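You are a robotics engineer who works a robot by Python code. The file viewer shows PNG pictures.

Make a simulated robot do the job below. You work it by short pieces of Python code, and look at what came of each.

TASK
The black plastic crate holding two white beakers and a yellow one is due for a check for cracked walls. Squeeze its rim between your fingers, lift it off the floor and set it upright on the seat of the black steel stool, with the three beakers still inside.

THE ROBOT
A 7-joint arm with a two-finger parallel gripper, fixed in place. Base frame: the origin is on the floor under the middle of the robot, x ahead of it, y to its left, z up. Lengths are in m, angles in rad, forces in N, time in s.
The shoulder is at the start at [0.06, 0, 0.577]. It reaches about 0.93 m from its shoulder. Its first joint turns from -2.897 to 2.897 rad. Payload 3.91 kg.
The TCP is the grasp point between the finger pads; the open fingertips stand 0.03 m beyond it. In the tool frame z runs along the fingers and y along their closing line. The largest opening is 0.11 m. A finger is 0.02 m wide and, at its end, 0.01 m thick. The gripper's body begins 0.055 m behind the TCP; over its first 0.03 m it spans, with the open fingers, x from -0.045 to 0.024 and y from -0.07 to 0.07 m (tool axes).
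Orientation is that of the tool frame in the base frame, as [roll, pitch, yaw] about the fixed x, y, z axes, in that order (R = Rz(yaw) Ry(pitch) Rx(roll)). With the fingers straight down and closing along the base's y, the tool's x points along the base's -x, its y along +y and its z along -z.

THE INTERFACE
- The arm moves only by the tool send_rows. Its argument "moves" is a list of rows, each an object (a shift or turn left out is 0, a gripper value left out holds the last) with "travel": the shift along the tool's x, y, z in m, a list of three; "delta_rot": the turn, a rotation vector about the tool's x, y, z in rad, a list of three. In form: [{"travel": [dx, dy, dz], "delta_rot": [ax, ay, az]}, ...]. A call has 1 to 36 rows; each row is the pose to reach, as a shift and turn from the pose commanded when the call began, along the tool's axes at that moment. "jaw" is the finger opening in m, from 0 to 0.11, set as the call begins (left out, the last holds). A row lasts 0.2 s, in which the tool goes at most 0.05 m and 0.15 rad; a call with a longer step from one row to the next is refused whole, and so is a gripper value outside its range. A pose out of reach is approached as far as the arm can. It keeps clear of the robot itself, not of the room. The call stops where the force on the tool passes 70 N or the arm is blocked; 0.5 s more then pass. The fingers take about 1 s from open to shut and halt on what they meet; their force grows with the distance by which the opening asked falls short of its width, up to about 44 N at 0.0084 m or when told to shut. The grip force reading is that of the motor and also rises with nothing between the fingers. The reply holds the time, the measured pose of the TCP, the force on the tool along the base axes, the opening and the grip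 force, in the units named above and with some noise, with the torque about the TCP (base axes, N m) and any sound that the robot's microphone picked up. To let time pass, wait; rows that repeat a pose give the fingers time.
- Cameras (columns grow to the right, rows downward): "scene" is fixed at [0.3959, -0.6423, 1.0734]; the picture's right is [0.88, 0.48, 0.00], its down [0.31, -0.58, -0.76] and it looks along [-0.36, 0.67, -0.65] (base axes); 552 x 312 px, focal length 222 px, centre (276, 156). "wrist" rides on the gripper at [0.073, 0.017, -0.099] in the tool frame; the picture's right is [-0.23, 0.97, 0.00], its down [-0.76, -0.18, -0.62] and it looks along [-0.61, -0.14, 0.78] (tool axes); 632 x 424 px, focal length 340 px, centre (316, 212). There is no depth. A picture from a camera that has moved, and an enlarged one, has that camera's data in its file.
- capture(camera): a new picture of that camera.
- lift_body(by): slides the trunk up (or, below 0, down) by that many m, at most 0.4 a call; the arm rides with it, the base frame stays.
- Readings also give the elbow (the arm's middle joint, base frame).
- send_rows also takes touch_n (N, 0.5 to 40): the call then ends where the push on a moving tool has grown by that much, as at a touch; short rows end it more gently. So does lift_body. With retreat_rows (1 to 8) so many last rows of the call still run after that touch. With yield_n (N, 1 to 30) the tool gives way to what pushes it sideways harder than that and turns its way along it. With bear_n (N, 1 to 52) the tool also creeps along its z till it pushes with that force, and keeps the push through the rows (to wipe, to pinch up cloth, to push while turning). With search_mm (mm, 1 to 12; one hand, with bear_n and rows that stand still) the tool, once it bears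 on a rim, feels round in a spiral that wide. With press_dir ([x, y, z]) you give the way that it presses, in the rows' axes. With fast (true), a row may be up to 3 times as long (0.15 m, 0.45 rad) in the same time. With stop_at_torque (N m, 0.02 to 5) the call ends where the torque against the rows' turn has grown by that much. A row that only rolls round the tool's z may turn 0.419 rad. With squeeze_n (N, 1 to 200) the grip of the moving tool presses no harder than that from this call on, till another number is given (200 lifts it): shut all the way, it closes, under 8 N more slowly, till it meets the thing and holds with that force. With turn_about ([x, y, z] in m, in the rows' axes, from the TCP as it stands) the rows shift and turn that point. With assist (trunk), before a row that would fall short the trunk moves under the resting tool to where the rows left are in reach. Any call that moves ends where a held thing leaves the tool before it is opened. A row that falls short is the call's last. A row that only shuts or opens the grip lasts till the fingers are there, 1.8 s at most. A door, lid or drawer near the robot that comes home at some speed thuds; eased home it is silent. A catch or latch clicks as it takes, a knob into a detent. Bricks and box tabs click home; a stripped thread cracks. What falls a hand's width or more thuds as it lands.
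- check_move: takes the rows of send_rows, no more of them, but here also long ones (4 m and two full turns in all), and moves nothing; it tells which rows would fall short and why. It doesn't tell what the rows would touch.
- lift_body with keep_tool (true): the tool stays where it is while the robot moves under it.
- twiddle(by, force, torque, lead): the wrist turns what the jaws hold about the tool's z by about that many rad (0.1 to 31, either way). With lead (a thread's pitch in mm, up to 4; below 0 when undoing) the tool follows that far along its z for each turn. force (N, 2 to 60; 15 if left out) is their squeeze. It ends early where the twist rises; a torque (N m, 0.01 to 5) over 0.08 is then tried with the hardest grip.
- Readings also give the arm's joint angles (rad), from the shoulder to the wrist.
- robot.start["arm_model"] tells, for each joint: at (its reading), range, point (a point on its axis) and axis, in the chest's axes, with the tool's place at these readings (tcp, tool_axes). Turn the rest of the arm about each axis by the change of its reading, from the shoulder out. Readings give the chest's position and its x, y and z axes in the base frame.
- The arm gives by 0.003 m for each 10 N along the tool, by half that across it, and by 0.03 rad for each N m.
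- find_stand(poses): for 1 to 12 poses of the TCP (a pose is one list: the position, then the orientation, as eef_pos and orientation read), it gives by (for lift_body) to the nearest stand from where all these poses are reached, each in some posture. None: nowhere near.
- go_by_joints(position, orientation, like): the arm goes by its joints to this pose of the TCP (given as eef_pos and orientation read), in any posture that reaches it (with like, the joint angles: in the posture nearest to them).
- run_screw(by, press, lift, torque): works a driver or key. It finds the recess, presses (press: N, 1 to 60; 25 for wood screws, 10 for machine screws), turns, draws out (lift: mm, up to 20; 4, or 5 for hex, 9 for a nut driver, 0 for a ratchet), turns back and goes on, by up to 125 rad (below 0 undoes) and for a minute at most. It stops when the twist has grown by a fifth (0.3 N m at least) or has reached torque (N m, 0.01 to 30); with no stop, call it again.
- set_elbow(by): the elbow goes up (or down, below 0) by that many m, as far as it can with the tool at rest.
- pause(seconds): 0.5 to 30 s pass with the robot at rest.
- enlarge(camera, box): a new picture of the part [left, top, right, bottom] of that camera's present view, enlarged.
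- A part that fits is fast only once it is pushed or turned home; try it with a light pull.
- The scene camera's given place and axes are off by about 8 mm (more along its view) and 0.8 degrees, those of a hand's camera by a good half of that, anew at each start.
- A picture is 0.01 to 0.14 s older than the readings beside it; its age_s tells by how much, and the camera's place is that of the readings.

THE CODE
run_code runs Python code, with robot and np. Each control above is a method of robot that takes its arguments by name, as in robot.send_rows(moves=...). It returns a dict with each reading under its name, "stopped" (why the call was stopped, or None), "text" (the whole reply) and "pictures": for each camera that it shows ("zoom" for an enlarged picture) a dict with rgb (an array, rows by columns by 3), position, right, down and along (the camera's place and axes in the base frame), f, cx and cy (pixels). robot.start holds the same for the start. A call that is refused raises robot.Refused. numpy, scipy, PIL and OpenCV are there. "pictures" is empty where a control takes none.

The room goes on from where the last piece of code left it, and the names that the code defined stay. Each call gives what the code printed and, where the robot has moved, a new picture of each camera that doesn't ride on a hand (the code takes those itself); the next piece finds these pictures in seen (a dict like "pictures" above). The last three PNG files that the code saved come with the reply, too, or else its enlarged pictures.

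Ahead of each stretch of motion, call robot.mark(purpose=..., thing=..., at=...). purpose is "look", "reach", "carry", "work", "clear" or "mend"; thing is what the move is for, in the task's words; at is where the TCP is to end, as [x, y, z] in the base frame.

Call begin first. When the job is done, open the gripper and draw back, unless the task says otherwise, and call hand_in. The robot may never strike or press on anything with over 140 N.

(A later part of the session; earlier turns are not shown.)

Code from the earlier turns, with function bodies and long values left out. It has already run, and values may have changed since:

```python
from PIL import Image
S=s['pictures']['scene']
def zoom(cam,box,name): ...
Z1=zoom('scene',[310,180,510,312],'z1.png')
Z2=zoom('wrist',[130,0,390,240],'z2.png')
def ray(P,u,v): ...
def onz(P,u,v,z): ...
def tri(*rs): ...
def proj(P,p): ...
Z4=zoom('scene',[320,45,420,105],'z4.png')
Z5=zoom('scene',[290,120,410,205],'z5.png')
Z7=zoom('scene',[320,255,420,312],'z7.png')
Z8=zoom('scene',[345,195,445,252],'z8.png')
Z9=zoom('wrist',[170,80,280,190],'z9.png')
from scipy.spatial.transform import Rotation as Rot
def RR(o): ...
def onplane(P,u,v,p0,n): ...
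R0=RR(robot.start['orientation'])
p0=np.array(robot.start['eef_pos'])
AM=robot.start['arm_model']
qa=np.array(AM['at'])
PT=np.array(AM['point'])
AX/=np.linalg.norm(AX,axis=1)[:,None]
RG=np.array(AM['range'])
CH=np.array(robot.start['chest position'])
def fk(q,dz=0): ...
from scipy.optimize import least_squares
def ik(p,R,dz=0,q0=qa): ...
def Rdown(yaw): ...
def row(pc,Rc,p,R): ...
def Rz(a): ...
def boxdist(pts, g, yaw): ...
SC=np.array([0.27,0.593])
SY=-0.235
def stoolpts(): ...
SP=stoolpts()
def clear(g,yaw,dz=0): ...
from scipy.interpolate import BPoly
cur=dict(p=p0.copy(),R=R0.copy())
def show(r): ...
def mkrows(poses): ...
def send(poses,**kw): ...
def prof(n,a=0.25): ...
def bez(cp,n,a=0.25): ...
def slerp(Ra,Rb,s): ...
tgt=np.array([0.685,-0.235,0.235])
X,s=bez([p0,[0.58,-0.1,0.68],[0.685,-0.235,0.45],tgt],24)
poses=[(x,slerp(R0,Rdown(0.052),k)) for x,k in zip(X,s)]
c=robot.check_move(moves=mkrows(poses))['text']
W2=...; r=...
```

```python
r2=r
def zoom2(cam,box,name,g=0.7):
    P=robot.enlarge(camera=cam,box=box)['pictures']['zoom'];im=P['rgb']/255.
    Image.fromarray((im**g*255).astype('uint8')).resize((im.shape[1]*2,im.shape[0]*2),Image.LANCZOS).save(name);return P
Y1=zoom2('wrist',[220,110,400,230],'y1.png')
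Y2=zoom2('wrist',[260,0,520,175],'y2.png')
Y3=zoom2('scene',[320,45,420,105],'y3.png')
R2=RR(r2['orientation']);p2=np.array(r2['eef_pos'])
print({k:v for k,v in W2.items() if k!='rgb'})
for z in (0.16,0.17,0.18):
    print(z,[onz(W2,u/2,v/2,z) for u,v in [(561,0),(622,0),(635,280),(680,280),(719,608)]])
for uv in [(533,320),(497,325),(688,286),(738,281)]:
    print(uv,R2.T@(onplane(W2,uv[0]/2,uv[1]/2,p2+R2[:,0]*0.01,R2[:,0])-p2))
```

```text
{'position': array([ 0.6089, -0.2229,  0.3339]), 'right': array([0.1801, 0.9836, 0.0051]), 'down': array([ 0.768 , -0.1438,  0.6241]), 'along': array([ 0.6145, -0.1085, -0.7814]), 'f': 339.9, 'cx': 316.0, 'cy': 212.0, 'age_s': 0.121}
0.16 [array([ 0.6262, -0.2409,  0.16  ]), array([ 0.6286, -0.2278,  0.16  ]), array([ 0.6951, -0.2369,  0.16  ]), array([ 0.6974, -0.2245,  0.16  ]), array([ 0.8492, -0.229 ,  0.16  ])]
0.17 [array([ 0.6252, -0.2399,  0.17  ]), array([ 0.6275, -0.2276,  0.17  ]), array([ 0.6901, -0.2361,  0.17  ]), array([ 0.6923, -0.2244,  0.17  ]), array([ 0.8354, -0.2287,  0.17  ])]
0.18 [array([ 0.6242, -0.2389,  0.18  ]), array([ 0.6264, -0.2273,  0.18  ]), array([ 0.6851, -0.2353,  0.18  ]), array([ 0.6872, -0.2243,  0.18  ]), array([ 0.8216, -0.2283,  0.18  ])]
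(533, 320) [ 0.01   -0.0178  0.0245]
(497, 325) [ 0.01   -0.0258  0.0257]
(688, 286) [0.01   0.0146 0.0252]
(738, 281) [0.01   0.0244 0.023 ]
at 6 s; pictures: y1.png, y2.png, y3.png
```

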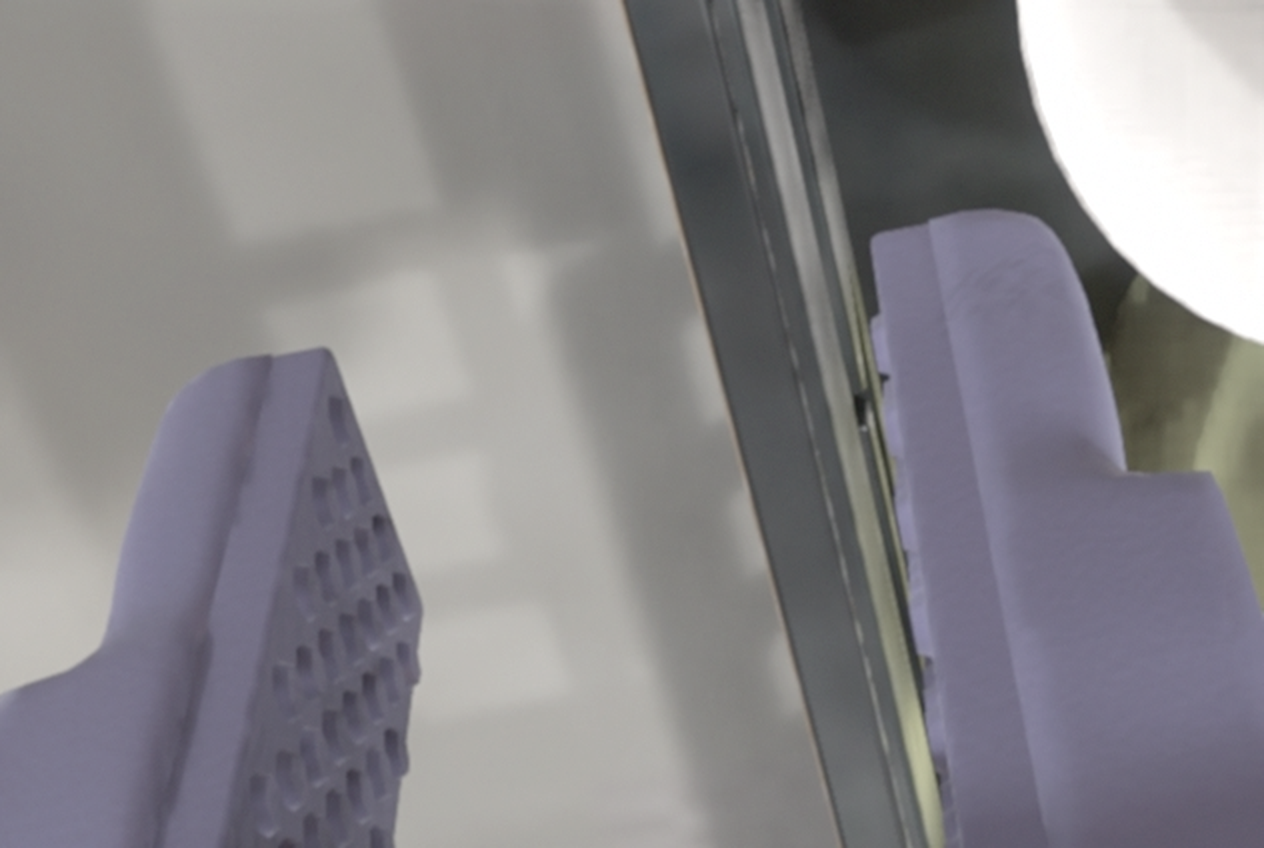

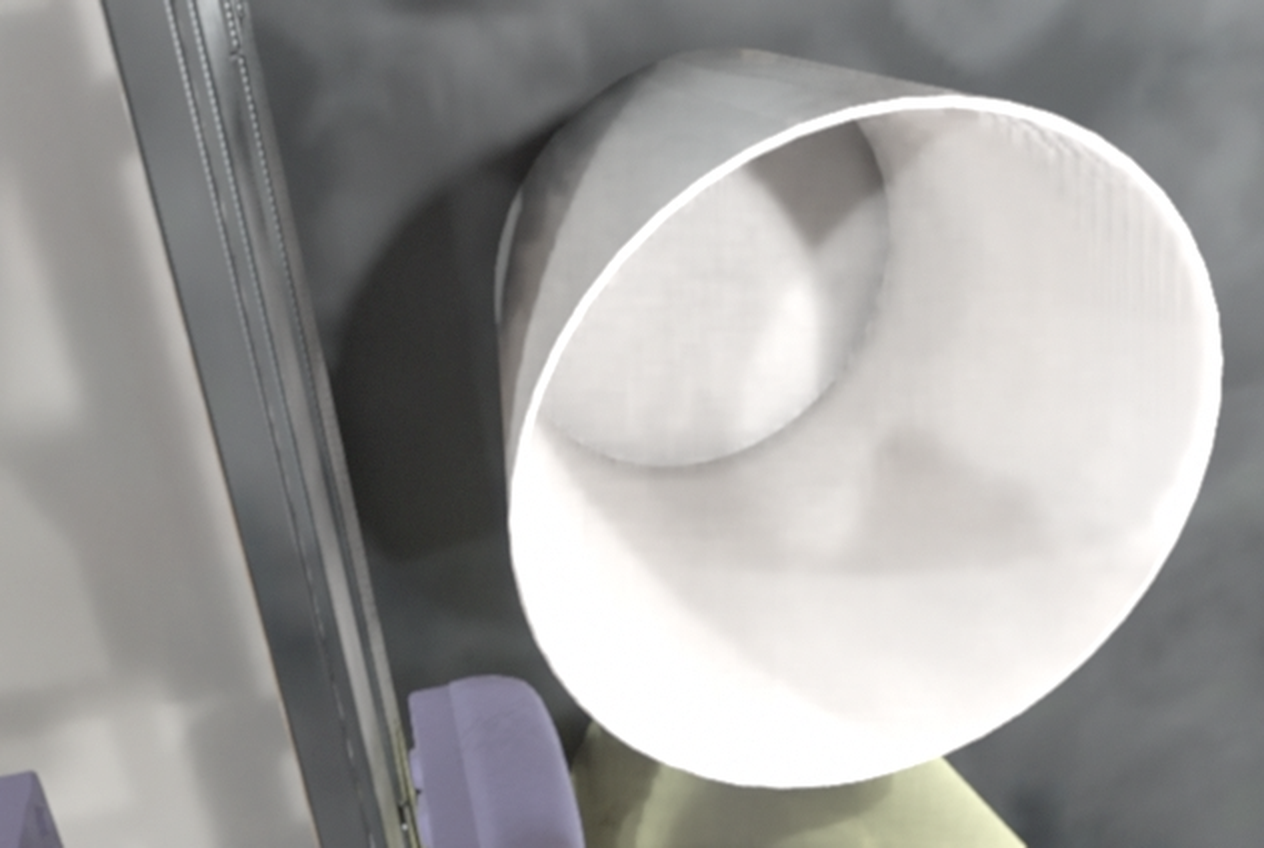

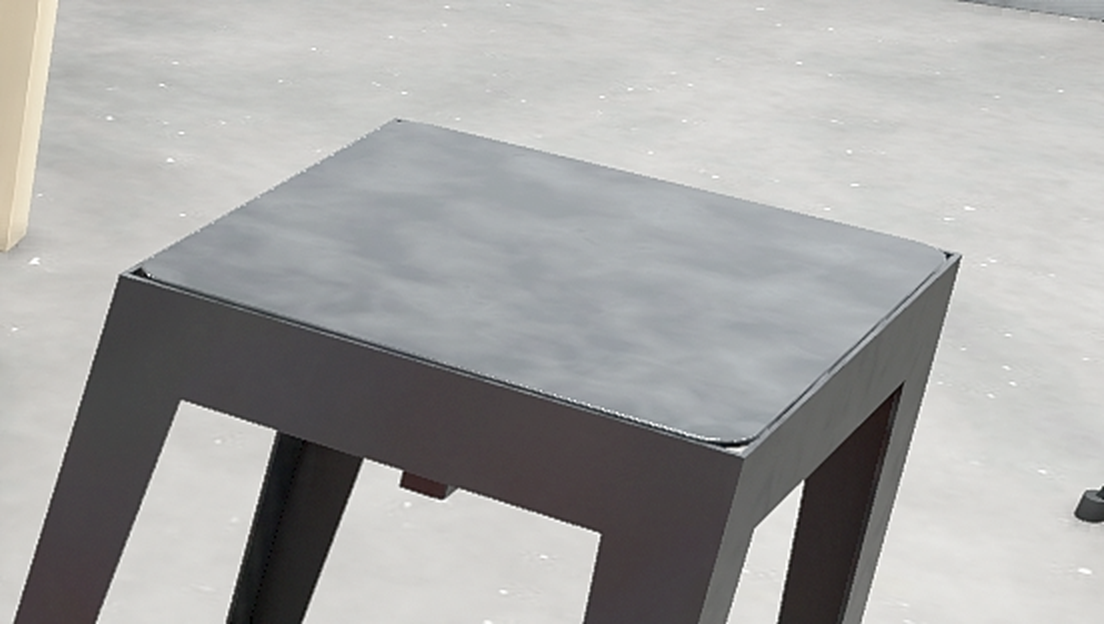

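```python
for z in (0.17,):
    o=[onz(Y1,u/2,v/2,z) for u,v in [(624,0),(838,847)]]+[onz(Y2,102/2,0,z)]
    i=[onz(Y1,u/2,v/2,z) for u,v in [(700,0),(895,847),(735,0)]]+[onz(Y2,167/2,0,z)]
    print(np.array(o),np.array(i),sep='\n')
    o=np.array(o);print(np.polyfit(o[:,0]-0.685,o[:,1],1))
c2=[(Y2,[(510,520),(600,275),(780,130),(950,95),(1130,160),(1222,370),(1130,610),(790,787),(600,722)]),(Z9,[(532,465),(645,364),(797,505),(690,602)])]
c3=[(W2,[(805,392),(900,358),(970,378),(992,420),(940,500),(860,527)]),(Z9,[(667,720),(775,633),(914,752),(810,840)])]
for c in (c2,c3):
    f=lambda x:[np.linalg.norm(onz(P,u/2,v/2,x[2])[:2]-x[:2])-x[3] for P,l in c for u,v in l]
    q=least_squares(f,[0.72,-0.15,0.14,0.045]);print(q.x,np.abs(q.fun).max())
for z in (0.13,0.14,0.15):
  for c in (c2,c3):
    P,l=c[0];Q=np.array([onz(P,u/2,v/2,z)[:2] for u,v in l]);sol=np.linalg.lstsq(np.c_[2*Q,np.ones(len(Q))],(Q**2).sum(1),rcond=None)[0];print(z,sol[:2],np.sqrt(sol[2]+sol[:2]@sol[:2]))
for z in (0.16,0.165,0.17,0.175):
    D,C,B=[onz(Z2,*p,z) for p in [(110,96),(283,402),(505,351)]];print(z,(D+C)/2,np.linalg.norm(C-D),np.linalg.norm(B-C))
```

```text
[[ 0.673  -0.2374  0.17  ]
 [ 0.7554 -0.2336  0.17  ]
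 [ 0.6252 -0.2399  0.17  ]]
[[ 0.674  -0.2321  0.17  ]
 [ 0.7563 -0.2284  0.17  ]
 [ 0.6745 -0.2297  0.17  ]
 [ 0.6262 -0.2344  0.17  ]]
[ 0.0481 -0.2369]
[ 0.696  -0.1631  0.1271  0.0443] 0.006275774900102768
[ 0.8005 -0.1577  0.1287  0.0446] 0.003349369623566016
0.13 [ 0.6971 -0.1635] 0.0433391891734169
0.13 [ 0.8005 -0.1585] 0.04383667182603949
0.14 [ 0.6928 -0.1665] 0.04121367719826007
0.14 [ 0.7911 -0.1616] 0.04168676148636072
0.15 [ 0.6884 -0.1694] 0.039088165223106916
0.15 [ 0.7817 -0.1648] 0.039536851146682164
0.16 [ 0.6948 -0.2382  0.16  ] 0.5244015586857312 0.3970878215998075
0.165 [ 0.6925 -0.2357  0.165 ] 0.5211183032469275 0.3946016719529267
0.17 [ 0.6902 -0.2332  0.17  ] 0.5178350478081237 0.39211552230604585
0.175 [ 0.6879 -0.2307  0.175 ] 0.5145517923693201 0.38962937265916503
at 6 s; pictures: none, as the robot has not moved
```

```python
YAW=0.05;LEAN=0.12
def Rg(yaw,roll=0,pitch=0):
    # roll>0 lifts the crate's far side; pitch about the closing line
    return Rz(yaw)@Rot.from_euler('x',roll).as_matrix()@Rot.from_euler('y',-LEAN+pitch).as_matrix()@Rdown(0)
G=np.array([0.698,-0.230,0.120])
print(Rg(YAW)[:,2],ik(G,Rg(YAW)))
ps=cur['p'].copy();Rs=cur['R'].copy();poses=[]
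for s in np.linspace(0,1,13)[1:]:
    k=min(1,s/0.33);k=k*k*(3-2*k)
    p=ps+(G-ps)*np.array([s,k,s]);poses.append((p,slerp(Rs,Rg(YAW+0.002),min(1,s/0.8))))
c=robot.check_move(moves=mkrows(poses))['text'];print(c)
if 'every row' in c:
    robot.mark(purpose='reach',thing='rim of the black plastic crate',at=G.tolist())
    r=send(poses,jaw=0.021,touch_n=6)
    W3=robot.capture(camera='wrist')['pictures']['wrist']
    Image.fromarray(W3['rgb']).resize((1264,848),Image.LANCZOS).save('w.png')
```

```text
[ 0.1196  0.006  -0.9928] (array([ 0.3633,  1.6025, -0.    ,  0.7017,  0.0691,  0.7289, -0.4624]), np.float64(6.1858154485350936e-09))
every row is in reach
clock: 10.8
eef_pos: [0.6957, -0.2306, 0.1197]
orientation: [3.138, 0.114, -3.087]
wrist_force: [0.1, -1.2, 0.2]
moment: [0.0, -0.01, -0.01]
grip_width: 0.0218
grip_force: 0.2
joint angles: [0.328, 1.595, -0.096, 0.714, 0.215, 0.737, -0.527]
elbow: [0.4096, -0.1243, 0.5323]
joints allow a turn about the tool's z of: [3.84, -2.793]
trunk travel left (down, up): [-0.132, 0.058]
chest position: [0.0025, 0.0, 0.5771]
chest axes: [[1.0, 0.0, -0.0038], [0.0, 1.0, 0.0004], [0.0038, -0.0004, 1.0]]
at 11 s; pictures: scene, w.png
```

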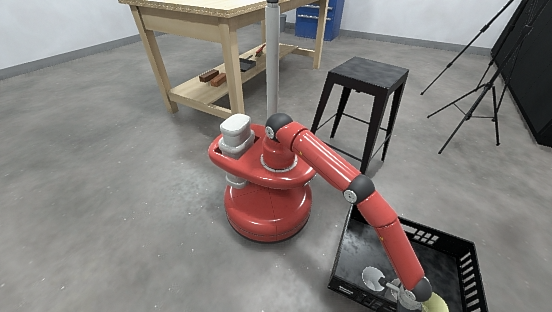

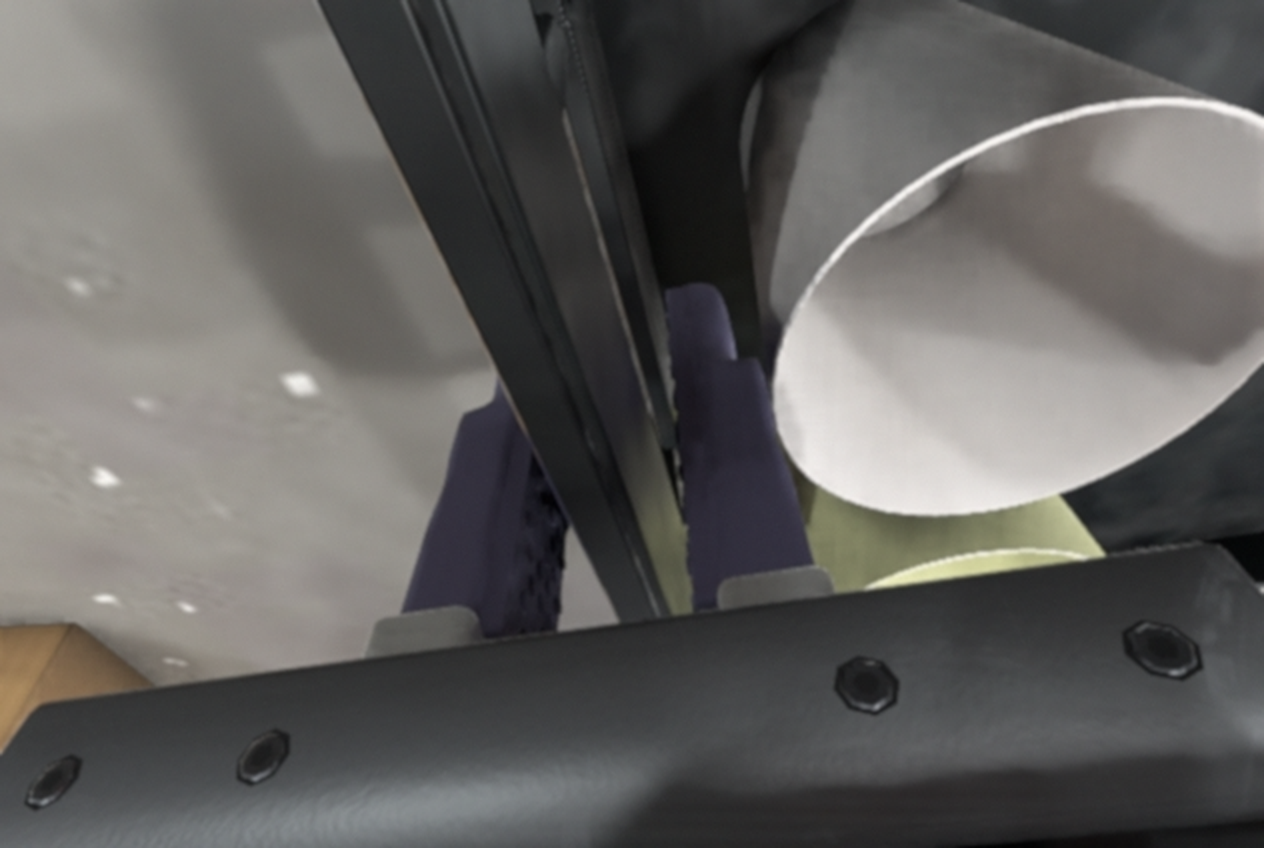

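```python
robot.mark(purpose='reach',thing='rim of the black plastic crate',at=G.tolist())
r=send([(cur['p'],cur['R'])],jaw=0.0);rg=r
W4=robot.capture(camera='wrist')['pictures']['wrist']
Image.fromarray(W4['rgb']).resize((1264,848),Image.LANCZOS).save('w.png')
S4=zoom2('scene',[310,180,510,312],'y1.png')
```

```text
clock: 11.6
eef_pos: [0.6952, -0.2305, 0.1201]
orientation: [3.141, 0.125, -3.083]
wrist_force: [-2.2, 0.4, 0.9]
mean force: [-1.63, 0.49, 0.69]
moment: [-0.01, -0.24, 0.15]
grip_width: 0.0059
grip_force: 44.0
joint angles: [0.33, 1.583, -0.091, 0.74, 0.215, 0.709, -0.538]
elbow: [0.4112, -0.1269, 0.5348]
joints allow a turn about the tool's z of: [3.84, -2.793]
trunk travel left (down, up): [-0.132, 0.058]
chest position: [0.0023, 0.0, 0.5771]
chest axes: [[1.0, 0.0, -0.0035], [0.0, 1.0, 0.0003], [0.0035, -0.0003, 1.0]]
at 12 s; pictures: scene, w.png, y1.png
```

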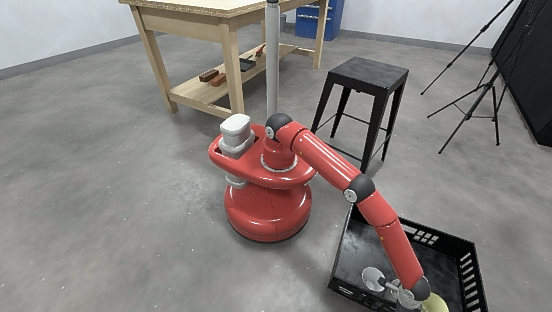

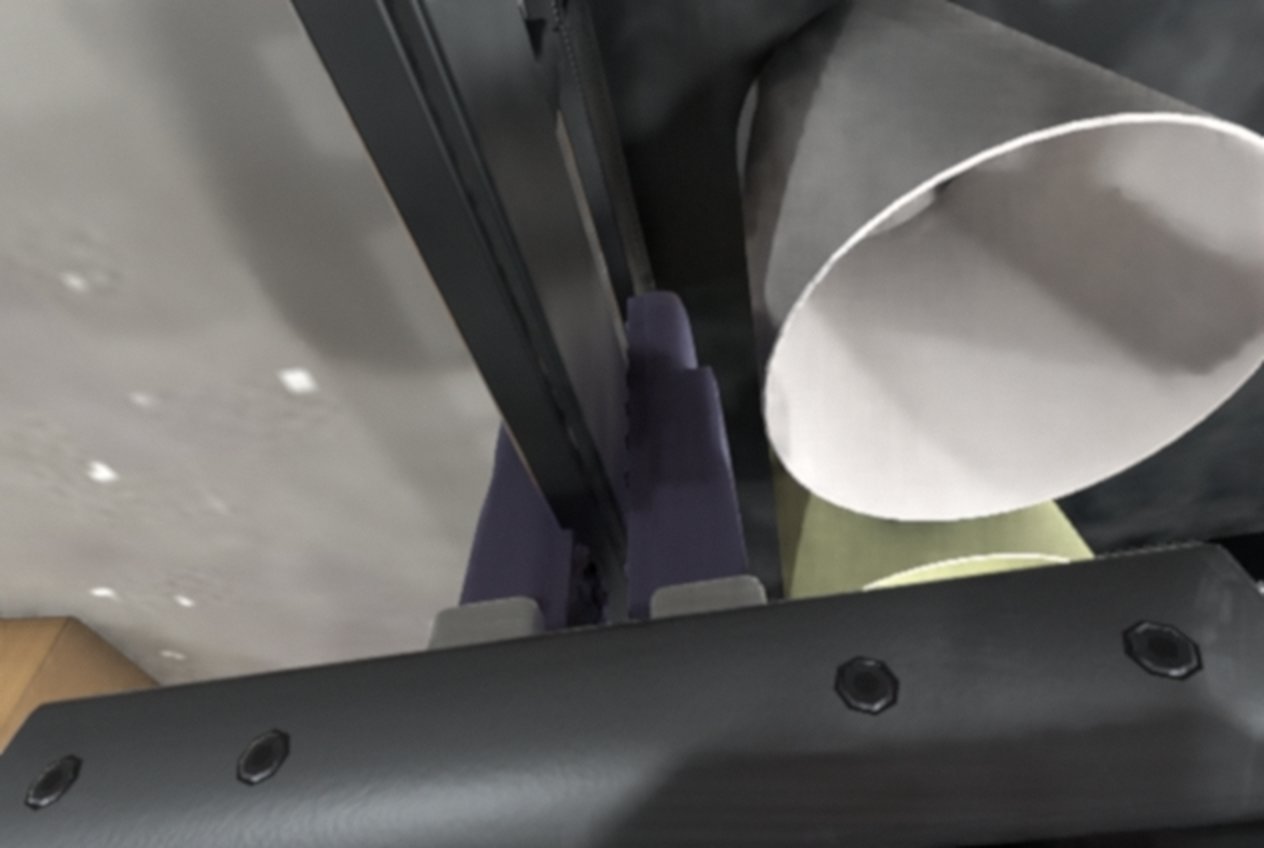

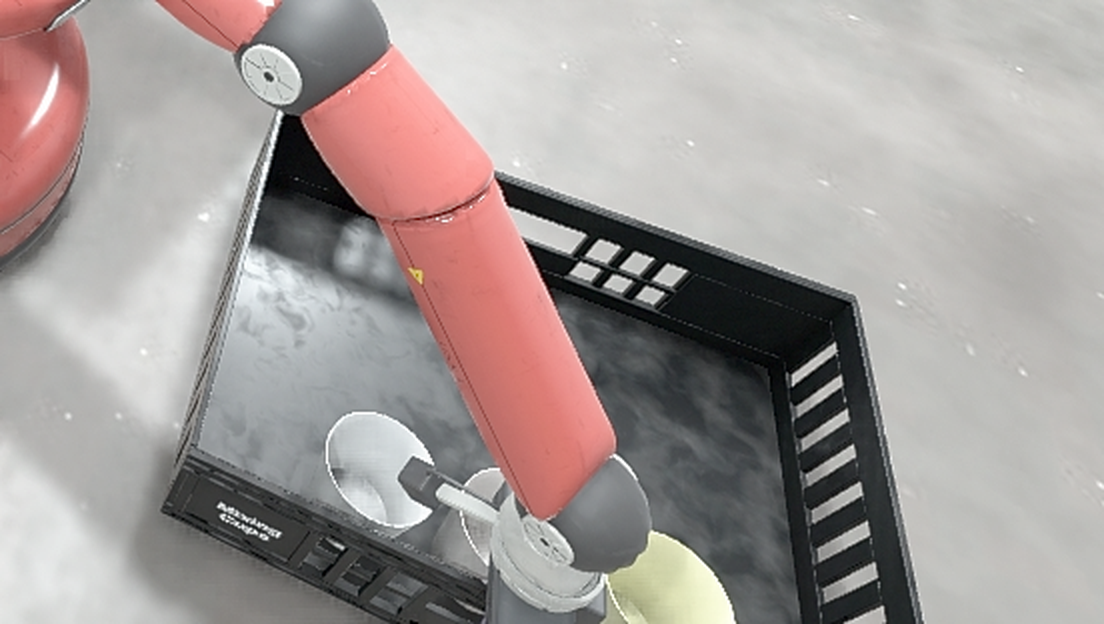

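```python
T=G+[-0.003,0,0.05]
robot.mark(purpose='carry',thing='black plastic crate',at=T.tolist())
poses=[(G+(T-G)*s,Rg(YAW+0.002,0.04*min(1,s*1.5))) for s in prof(8,0.4)]
r=send(poses);r5=r
W5=robot.capture(camera='wrist')['pictures']['wrist']
Image.fromarray(W5['rgb']).resize((1264,848),Image.LANCZOS).save('w.png')
S5=zoom2('scene',[310,180,510,312],'y1.png')
```

```text
clock: 14.7
eef_pos: [0.6937, -0.2297, 0.1695]
orientation: [3.097, 0.12, -3.092]
wrist_force: [0.0, -0.3, -11.5]
moment: [-2.23, 0.02, 0.05]
grip_width: 0.0061
grip_force: 44.1
joint angles: [0.335, 1.443, -0.096, 0.888, 0.278, 0.728, -0.595]
elbow: [0.4109, -0.1279, 0.5867]
joints allow a turn about the tool's z of: [3.84, -2.793]
trunk travel left (down, up): [-0.132, 0.058]
chest position: [0.0032, -0.0009, 0.576]
chest axes: [[1.0, 0.0, -0.0052], [0.0, 1.0, 0.0005], [0.0052, -0.0005, 1.0]]
at 15 s; pictures: scene, w.png, y1.png
```

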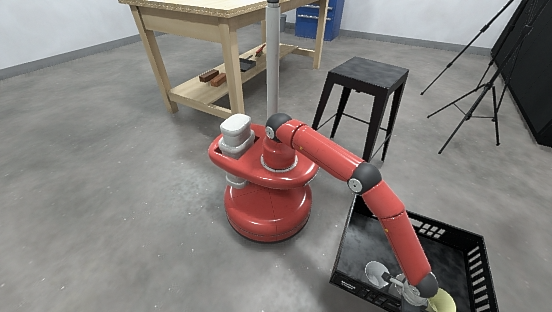

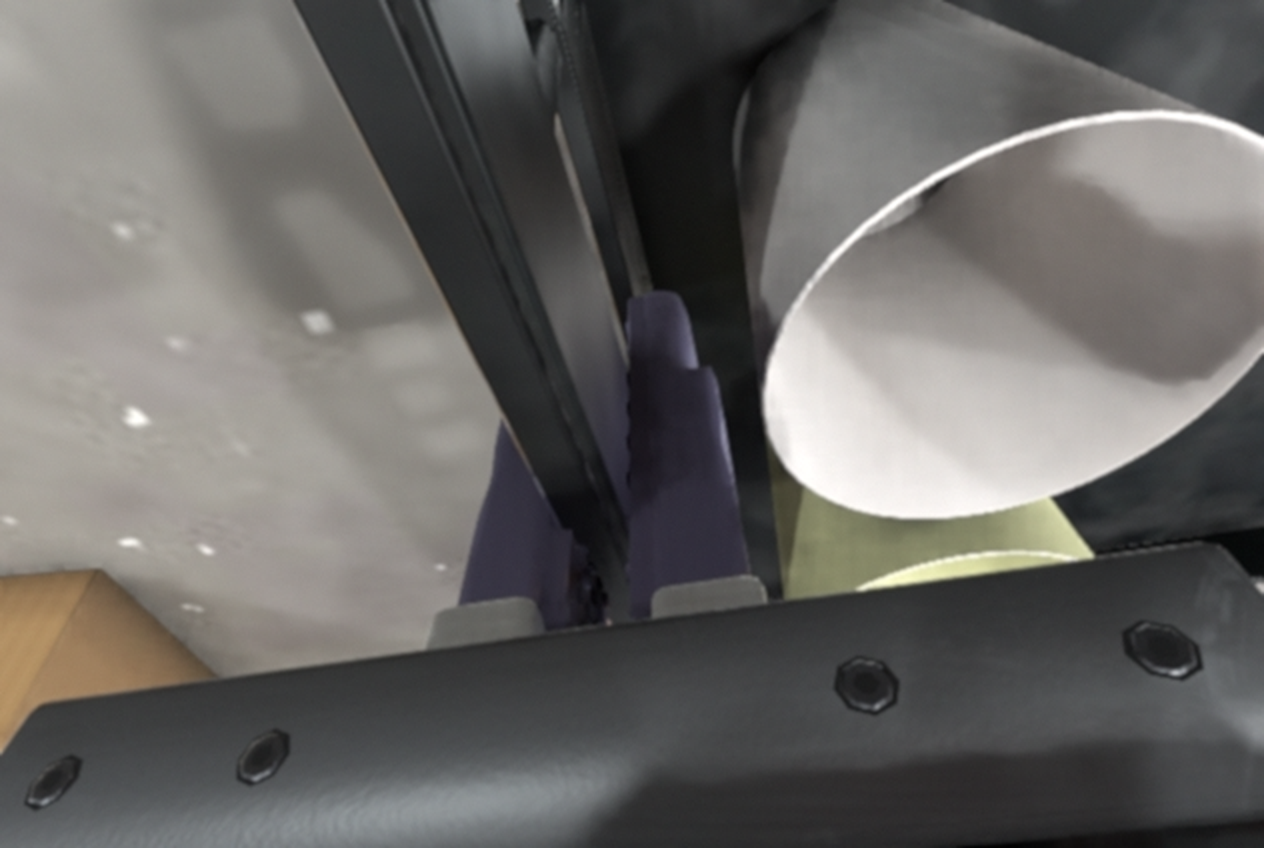

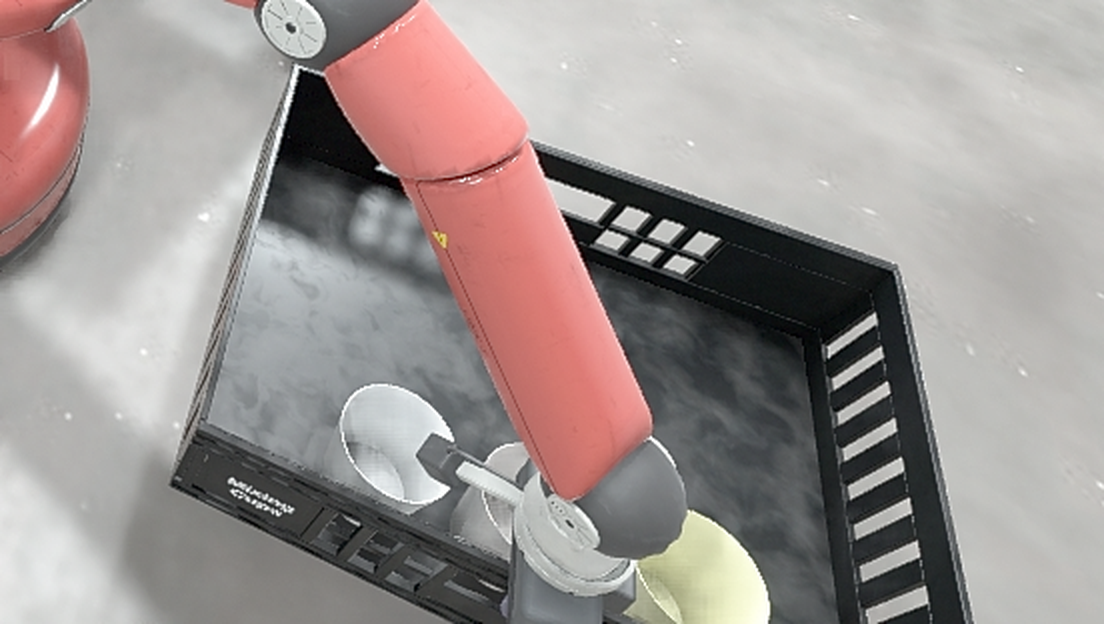

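```python
Gm=np.array([0.697,-0.2305,0.12])
CR={'D':[-.262,-.004,.04],'A':[-.262,.393,.04],'B':[.262,.393,.04],'C':[.262,-.004,.04],'Db':[-.262,-.004,-.12]}
cw=lambda k:Gm+Rz(0.05)@CR[k]
obs=[(Z8,(90/2,60/2),cw('A')),(Z1,(428,148),cw('B')),(Z7,(150/2,226/2),cw('D')),(Z7,(84/2,360/2),cw('Db')),
     (Z4,(424,154),p0+R0@[0,-0.060,0.03]),(Z7,(597/2,262/2),Gm+Rz(.05)@[-0.108,0.07,0.003])]
def adj(P,x):
    Q=dict(P);Rr=Rot.from_rotvec(x[3:]).as_matrix();Q['position']=P['position']+x[:3]
    for k in('right','down','along'):Q[k]=Rr@P[k]
    return Q
f=lambda x:np.r_[np.concatenate([(proj(adj(P,x),p)-uv)/P['f']/0.003 for P,uv,p in obs]),x[:3]/0.006,x[3:]/0.009]
q=least_squares(f,np.zeros(6));XS=q.x;print(XS,q.fun)
feet=[onz(adj(Z5,XS),*p,0) for p in [(305,288),(399,157),(203,68)]];fc=(feet[0]+feet[2])/2;print(feet,fc)
for z in (0.64,0.65,0.66,0.67):
    c=np.array([onz(adj(Y3,XS),u/2,v/2,z) for u,v in [(120,275),(744,459),(962,255),(396,119)]])
    e=c[1]-c[0];print(z,c.mean(0),np.linalg.norm(c-np.roll(c,1,0),axis=1),np.arctan2(e[1],e[0]))
```

```text
[-0.0019 -0.0095  0.011  -0.0117 -0.0117 -0.0027] [ 0.279  -0.18    0.5365  0.0204 -0.1042 -0.692  -0.7147  2.1749 -0.1814
 -0.6393 -0.1569 -0.5219 -0.3143 -1.5842  1.8316 -1.3031 -1.3033 -0.2982]
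[array([0.4421, 0.3158, 0.    ]), array([0.53  , 0.7193, 0.    ]), array([0.108 , 0.8115, 0.    ])] [0.275  0.5637 0.    ]
0.64 [0.2742 0.6199 0.64  ] [0.3126 0.3138 0.313  0.3137] -0.22591491616624004
0.65 [0.2769 0.5913 0.65  ] [0.3056 0.3068 0.306  0.3067] -0.2259149161662401
0.66 [0.2795 0.5627 0.66  ] [0.2985 0.2997 0.2989 0.2996] -0.22591491616623935
0.67 [0.2822 0.534  0.67  ] [0.2915 0.2926 0.2919 0.2926] -0.22591491616623935
at 15 s; pictures: none, as the robot has not moved
```

```python
SC=np.array([0.277,0.572]);SY=-0.226;SP=stoolpts()
print('pole',onz(S,271,118,0.42))
def clear(g,yaw,dz=0):
    g=np.array(g);q,e=ik(g,Rg(yaw,0.012),dz);_,_,P=fk(q,dz)
    up=np.linspace(P[1],P[3],12);fo=np.linspace(P[3],P[5],12)
    ring=np.array([[0.25*np.cos(a),0.25*np.sin(a),z] for a in np.linspace(0,6.28,60) for z in np.linspace(0,0.42+dz,8)])
    return q.round(2).tolist(),round(float(e),4),[round(float(x),3) for x in (boxdist(up,g,yaw).min()-0.07,boxdist(fo,g,yaw).min()-0.06,boxdist(ring,g,yaw).min(),boxdist(SP,g,yaw).min())]
GF=np.r_[SC,0]-Rz(SY)@[0,0.193,0];print(GF)
M=[0.54,-0.07,0.84,-0.68]
X1,s1=bez([np.r_[cur['p'],YAW+.002],[0.68,-0.23,0.45,-0.05],[0.58,-0.2,0.72,-0.72],M],26,0.3)
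X2,s2=bez([M,[0.54,0.15,0.85,-0.6],[0.42,0.33,0.85,-0.3],[GF[0],GF[1],0.83,SY]],22,0.3)
for x in list(X1[::2])+list(X2[::2])+[X2[-1]]: print(x,clear(x[:3],x[3]))
poses1=[(x[:3],Rg(x[3],0.04+(0.014-0.04)*min(1,3*k))) for x,k in zip(X1,s1)]
poses2=[(x[:3],Rg(x[3],0.014)) for x in X2]
print(np.abs(np.diff(X1,axis=0)).max(0),np.abs(np.diff(X2,axis=0)).max(0))
print(robot.check_move(moves=mkrows(poses1[1::2]+poses2[1::2]))['text'])
```

```text
pole [-0.1411  0.2933  0.42  ]
[0.2338 0.3839 0.    ]
[ 0.6949 -0.23    0.1725  0.0511] ([0.37, 1.44, -0.0, 0.88, 0.09, 0.71, -0.48], 0.0, [0.294, 0.094, 0.171, 0.161])
[ 0.6936 -0.2299  0.1929  0.0424] ([0.37, 1.39, -0.0, 0.94, 0.09, 0.71, -0.47], 0.0, [0.294, 0.094, 0.171, 0.161])
[ 0.6902 -0.2295  0.2335  0.0195] ([0.37, 1.29, -0.0, 1.04, 0.08, 0.71, -0.45], 0.0, [0.289, 0.094, 0.174, 0.159])
[ 0.6831 -0.2278  0.2943 -0.0274] ([0.37, 1.14, -0.0, 1.15, 0.07, 0.74, -0.39], 0.0, [0.273, 0.094, 0.177, 0.152])
[ 0.6709 -0.2236  0.3712 -0.1056] ([0.37, 0.97, -0.0, 1.26, 0.06, 0.8, -0.3], 0.0, [0.246, 0.094, 0.179, 0.141])
[ 0.6554 -0.2166  0.4489 -0.2018] ([0.36, 0.81, -0.0, 1.33, 0.04, 0.89, -0.18], 0.0, [0.216, 0.094, 0.174, 0.135])
[ 0.6372 -0.206   0.5255 -0.309 ] ([0.35, 0.67, -0.0, 1.36, 0.02, 1.0, -0.05], 0.0, [0.183, 0.094, 0.158, 0.14])
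[ 0.6169 -0.1908  0.6009 -0.421 ] ([0.33, 0.54, -0.0, 1.36, -0.0, 1.13, 0.09], 0.0, [0.149, 0.094, 0.147, 0.157])
[ 0.5949 -0.1696  0.6743 -0.5294] ([0.3, 0.43, -0.0, 1.32, -0.02, 1.27, 0.23], 0.0, [0.125, 0.094, 0.175, 0.177])
[ 0.5727 -0.1407  0.7432 -0.62  ] ([0.26, 0.34, -0.0, 1.25, -0.03, 1.43, 0.37], 0.0, [0.113, 0.088, 0.225, 0.182])
[ 0.5557 -0.1105  0.7935 -0.668 ] ([0.2, 0.29, -0.0, 1.18, -0.05, 1.56, 0.46], 0.0, [0.11, 0.077, 0.268, 0.171])
[ 0.5453 -0.0858  0.8242 -0.6814] ([0.15, 0.27, -0.0, 1.11, -0.05, 1.65, 0.52], 0.0, [0.109, 0.07, 0.295, 0.156])
[ 0.5406 -0.0718  0.8383 -0.6805] ([0.13, 0.27, -0.0, 1.08, -0.06, 1.69, 0.55], 0.0, [0.109, 0.066, 0.309, 0.148])
[ 0.54   -0.0671  0.8401 -0.6789] ([0.12, 0.26, -0.0, 1.08, -0.06, 1.69, 0.55], 0.0, [0.11, 0.066, 0.31, 0.145])
[ 0.5394 -0.044   0.8411 -0.6695] ([0.07, 0.26, -0.0, 1.09, -0.06, 1.69, 0.59], 0.0, [0.119, 0.069, 0.312, 0.13])
[ 0.5356  0.0021  0.843  -0.6456] ([-0.03, 0.24, -0.0, 1.1, -0.07, 1.7, 0.67], 0.0, [0.136, 0.072, 0.317, 0.099])
[ 0.5227  0.0702  0.8451 -0.5986] ([-0.18, 0.22, -0.0, 1.12, -0.08, 1.71, 0.77], 0.0, [0.161, 0.076, 0.323, 0.063])
[ 0.4982  0.1425  0.8464 -0.5344] ([-0.35, 0.21, -0.0, 1.14, -0.09, 1.71, 0.87], 0.0, [0.184, 0.079, 0.329, 0.061])
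[ 0.4627  0.21    0.8464 -0.4616] ([-0.52, 0.19, -0.0, 1.16, -0.1, 1.72, 0.97], 0.0, [0.203, 0.081, 0.333, 0.061])
[ 0.4163  0.2705  0.8448 -0.3865] ([-0.7, 0.18, 0.0, 1.19, -0.1, 1.71, 1.06], 0.0, [0.221, 0.082, 0.336, 0.06])
[ 0.3597  0.3215  0.8414 -0.3164] ([-0.87, 0.16, 0.0, 1.22, -0.11, 1.71, 1.17], 0.0, [0.238, 0.084, 0.338, 0.056])
[ 0.3008  0.3578  0.8366 -0.2637] ([-1.03, 0.13, 0.0, 1.26, -0.11, 1.7, 1.28], 0.0, [0.252, 0.086, 0.337, 0.052])
[ 0.2584  0.3759  0.8326 -0.2373] ([-1.14, 0.12, 0.0, 1.3, -0.12, 1.69, 1.36], 0.0, [0.261, 0.087, 0.334, 0.048])
[ 0.2365  0.3831  0.8303 -0.2271] ([-1.2, 0.11, 0.0, 1.31, -0.12, 1.69, 1.41], 0.0, [0.265, 0.088, 0.332, 0.045])
[ 0.2338  0.3839  0.83   -0.226 ] ([-1.2, 0.11, 0.0, 1.32, -0.12, 1.69, 1.41], 0.0, [0.265, 0.088, 0.332, 0.045])
[0.0113 0.0154 0.0391 0.0561] [0.0311 0.0367 0.0024 0.0377]
every row is in reach
at 15 s; pictures: scene
```

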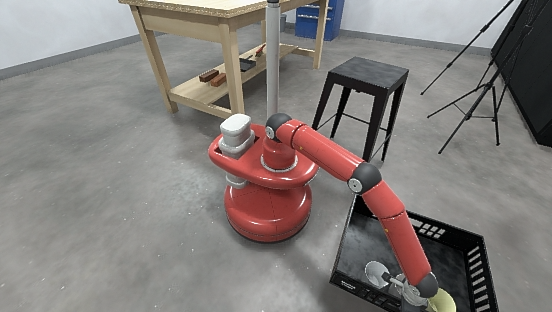

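```python
robot.mark(purpose='carry',thing='black plastic crate',at=M[:3])
r=send(poses1);r6=r
W6=robot.capture(camera='wrist')['pictures']['wrist']
Image.fromarray(W6['rgb']).resize((1264,848),Image.LANCZOS).save('w.png')
S6=zoom2('scene',[270,0,552,190],'y1.png')
```

```text
clock: 21.5
eef_pos: [0.5392, -0.0732, 0.842]
orientation: [3.132, 0.117, 2.458]
wrist_force: [-0.1, 0.2, -11.3]
moment: [-1.73, 1.55, -0.08]
grip_width: 0.0061
grip_force: 44.0
joint angles: [-0.192, 0.276, -0.464, 1.084, 0.087, 1.693, 0.445]
elbow: [0.1964, 0.0087, 0.9268]
joints allow a turn about the tool's z of: [2.618, -3.491]
trunk travel left (down, up): [-0.132, 0.058]
chest position: [0.0014, 0.0006, 0.5768]
chest axes: [[1.0, 0.0, -0.0034], [0.0, 1.0, -0.001], [0.0034, 0.001, 1.0]]
at 22 s; pictures: scene, w.png, y1.png
```

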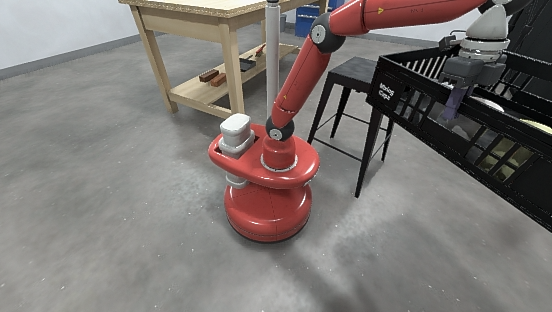

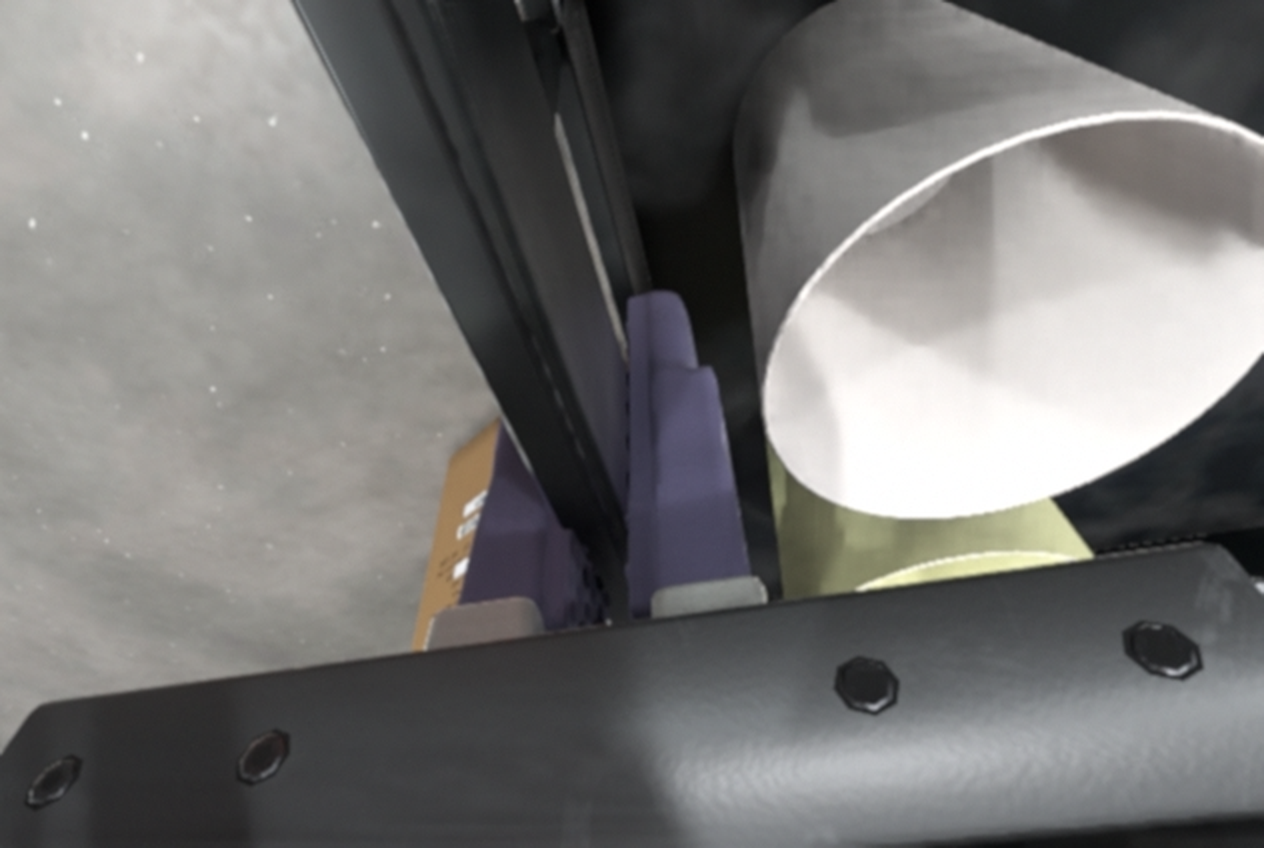

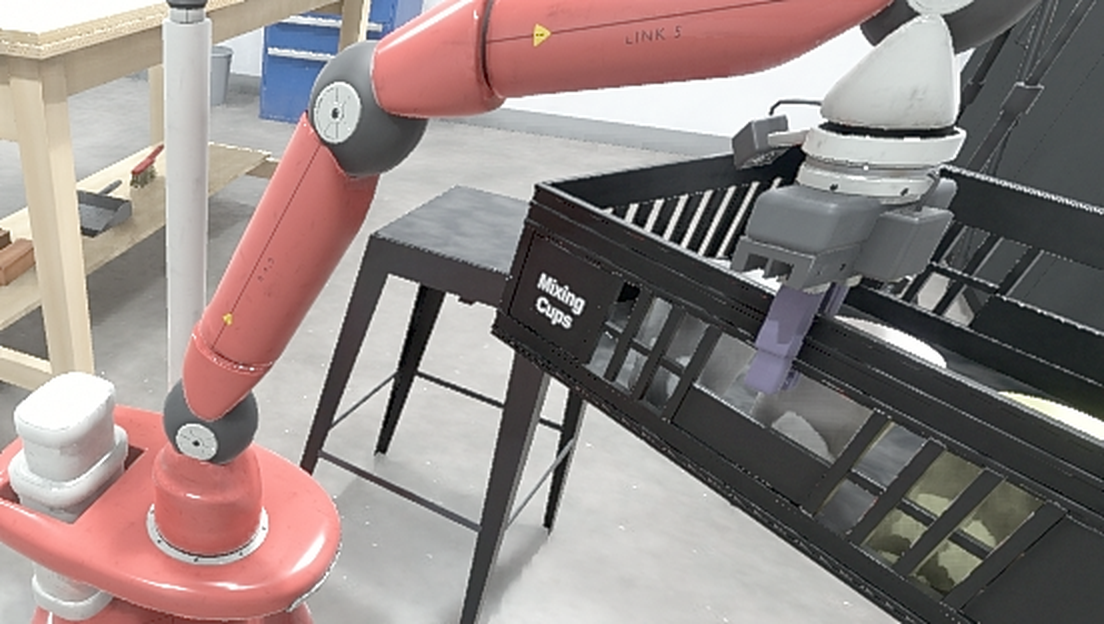

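```python
Rg0=RR(rg['orientation']);pg0=np.array(rg['eef_pos'])
def held(k,r): return np.array(r['eef_pos'])+RR(r['orientation'])@Rg0.T@(cw(k)-pg0)
print([2*proj(adj(S6,XS),held(k,r6)) for k in('D','Db')],[2*proj(S6,held(k,r6)) for k in('D','Db')])
c=robot.check_move(moves=mkrows(poses2))['text'];print(c)
if 'every row' in c:
    robot.mark(purpose='carry',thing='black plastic crate',at=[GF[0],GF[1],0.83])
    r=send(poses2);r7=r
    W7=robot.capture(camera='wrist')['pictures']['wrist']
    Image.fromarray(W7['rgb']).resize((1264,848),Image.LANCZOS).save('w.png')
    S7=zoom2('scene',[270,0,470,120],'y1.png')
```

```text
[array([537.1899, 167.4069]), array([488.3269, 332.1457])] [array([538.42  , 169.3742]), array([490.2469, 337.2022])]
every row is in reach
clock: 27.0
eef_pos: [0.234, 0.3831, 0.8303]
orientation: [3.13, 0.124, 2.918]
wrist_force: [-0.5, -0.4, -11.7]
moment: [-2.16, 0.62, 0.01]
grip_width: 0.0061
grip_force: 44.1
joint angles: [-1.061, 0.094, 0.161, 1.332, -0.136, 1.684, 1.426]
elbow: [0.0928, 0.0655, 0.9476]
joints allow a turn about the tool's z of: [1.571, -4.363]
trunk travel left (down, up): [-0.132, 0.058]
chest position: [0.0012, 0.0019, 0.5776]
chest axes: [[1.0, 0.0, -0.0009], [0.0, 1.0, -0.0041], [0.0009, 0.0041, 1.0]]
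at 27 s; pictures: scene, w.png, y1.png
```

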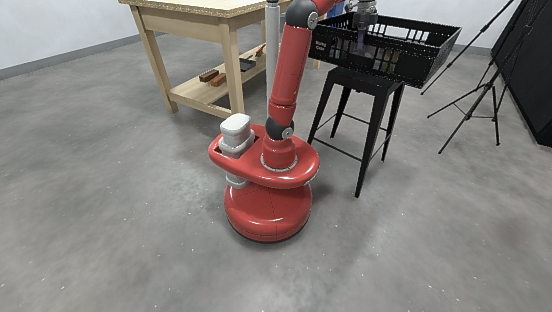

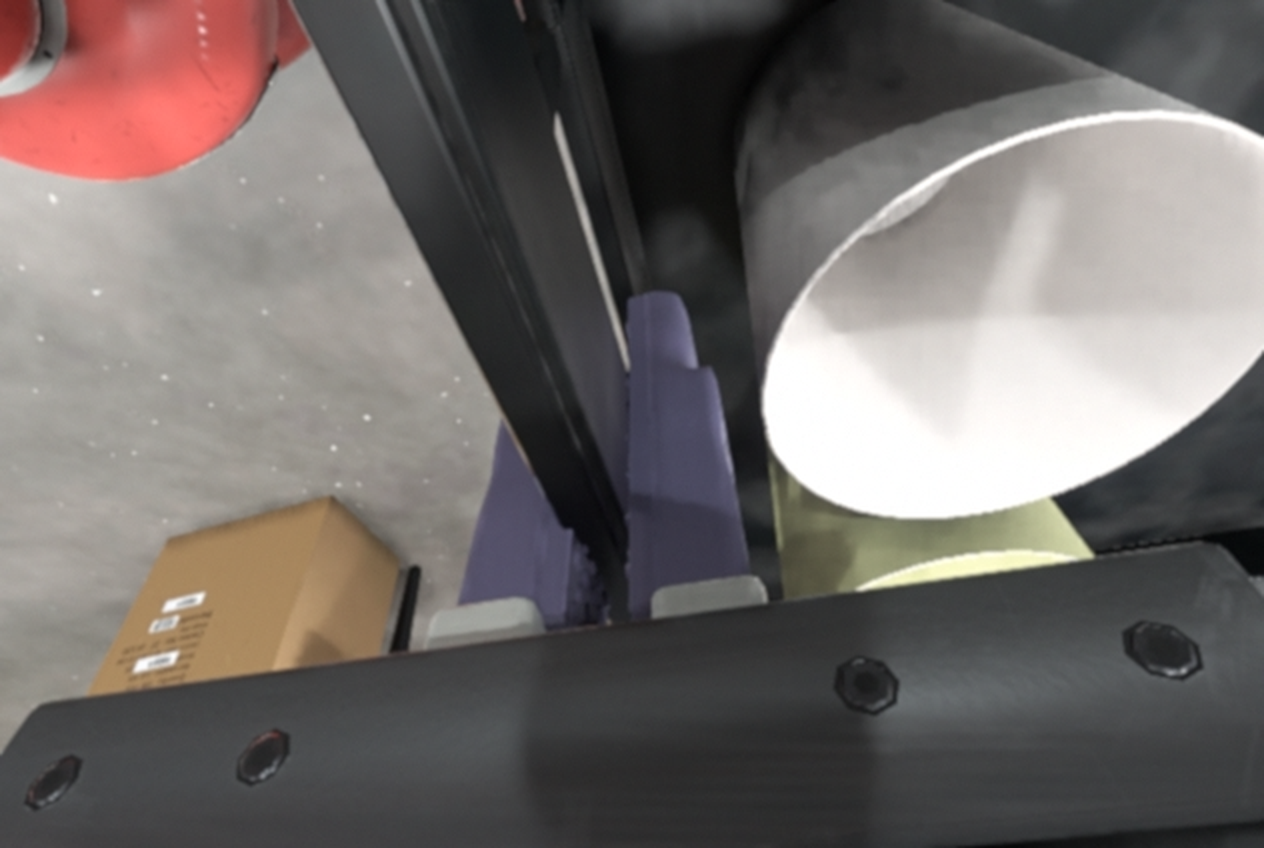

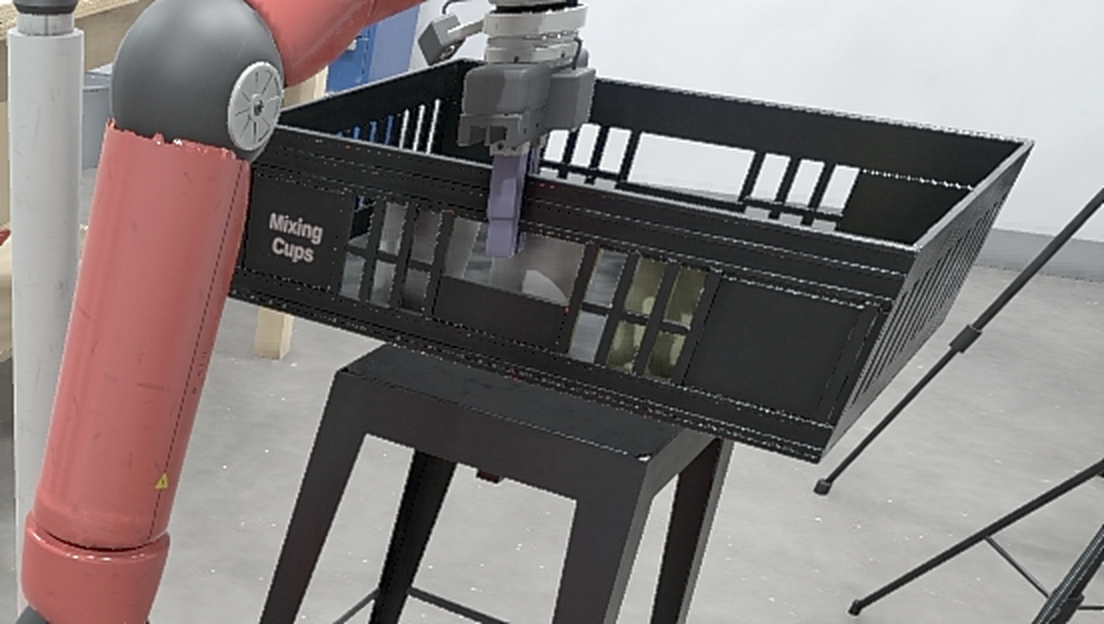

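```python
def corner(k,d):
    L,Wd,H=d
    sx=-1 if k[0] in 'DA' else 1;y=-.004+(Wd if k[0] in 'AB' else 0);z=-.12+(0 if k.endswith('b') else H)
    return Gm+Rz(0.05)@[sx*L/2,y,z]
SAG=Rot.from_euler('x',-0.008).as_matrix()
def hp(p,r): return p if r is None else np.array(r['eef_pos'])+RR(r['orientation'])@Rg0.T@SAG@(p-pg0)
ob=[(Z8,(45,30),'A',None),(Z1,(428,148),'B',None),(Z7,(76,108),'D',None),(Z7,(42,180),'Db',None),
    (S6,(537/2,183/2),'D',r6),(S6,(492/2,333/2),'Db',r6),(S7,(457,124.5),'C',r7),(S7,(408.5,232),'Cb',r7),(S7,(517,70.5),'B',r7),(S7,(231.5,29.5),'A',r7)]
f=lambda x:np.r_[np.concatenate([(proj(adj(P,x[:6]),hp(corner(k,x[6:]),rr))-uv)/P['f']/0.003 for P,uv,k,rr in ob]),x[:3]/0.006,x[3:6]/0.009]
q=least_squares(f,np.r_[np.zeros(6),.524,.397,.155]);XS=q.x[:6];print(q.x,q.fun)
feet=[onz(adj(Z5,XS),*p,0) for p in [(305,288),(399,157),(203,68)]];fc=(feet[0]+feet[2])/2;print(fc)
for z in (0.65,0.66,0.67):
    c=np.array([onz(adj(Y3,XS),u/2,v/2,z) for u,v in [(120,275),(744,459),(962,255),(396,119)]]);print(z,c.mean(0))
print('crate bottom',np.array([hp(corner(k+'b',q.x[6:]),r7) for k in 'ABCD']),np.mean([hp(corner(k+'b',q.x[6:]),r7) for k in 'ABCD'],0))
```

```text
[-0.0051 -0.0124  0.0133 -0.0144 -0.0136  0.0027  0.5319  0.4066  0.1464] [ 0.8017 -0.6336  0.8956  0.384  -0.89    1.0342 -0.3588  0.429   0.5319
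 -0.3691  0.1687 -1.2077 -0.6994  0.6204 -1.1696 -0.3613  0.5106 -0.0752
 -0.4298  0.0518 -0.8423 -2.0661  2.2154 -1.5987 -1.5061  0.2988]
[0.2676 0.5557 0.    ]
0.65 [0.2682 0.5829 0.65  ]
0.66 [0.2711 0.5545 0.66  ]
0.67 [0.2739 0.5262 0.67  ]
crate bottom [[ 0.0689  0.8358  0.7118]
 [ 0.5866  0.7141  0.711 ]
 [ 0.4936  0.3183  0.7098]
 [-0.0242  0.4399  0.7106]] [0.2812 0.577  0.7108]
at 27 s; pictures: none, as the robot has not moved
```

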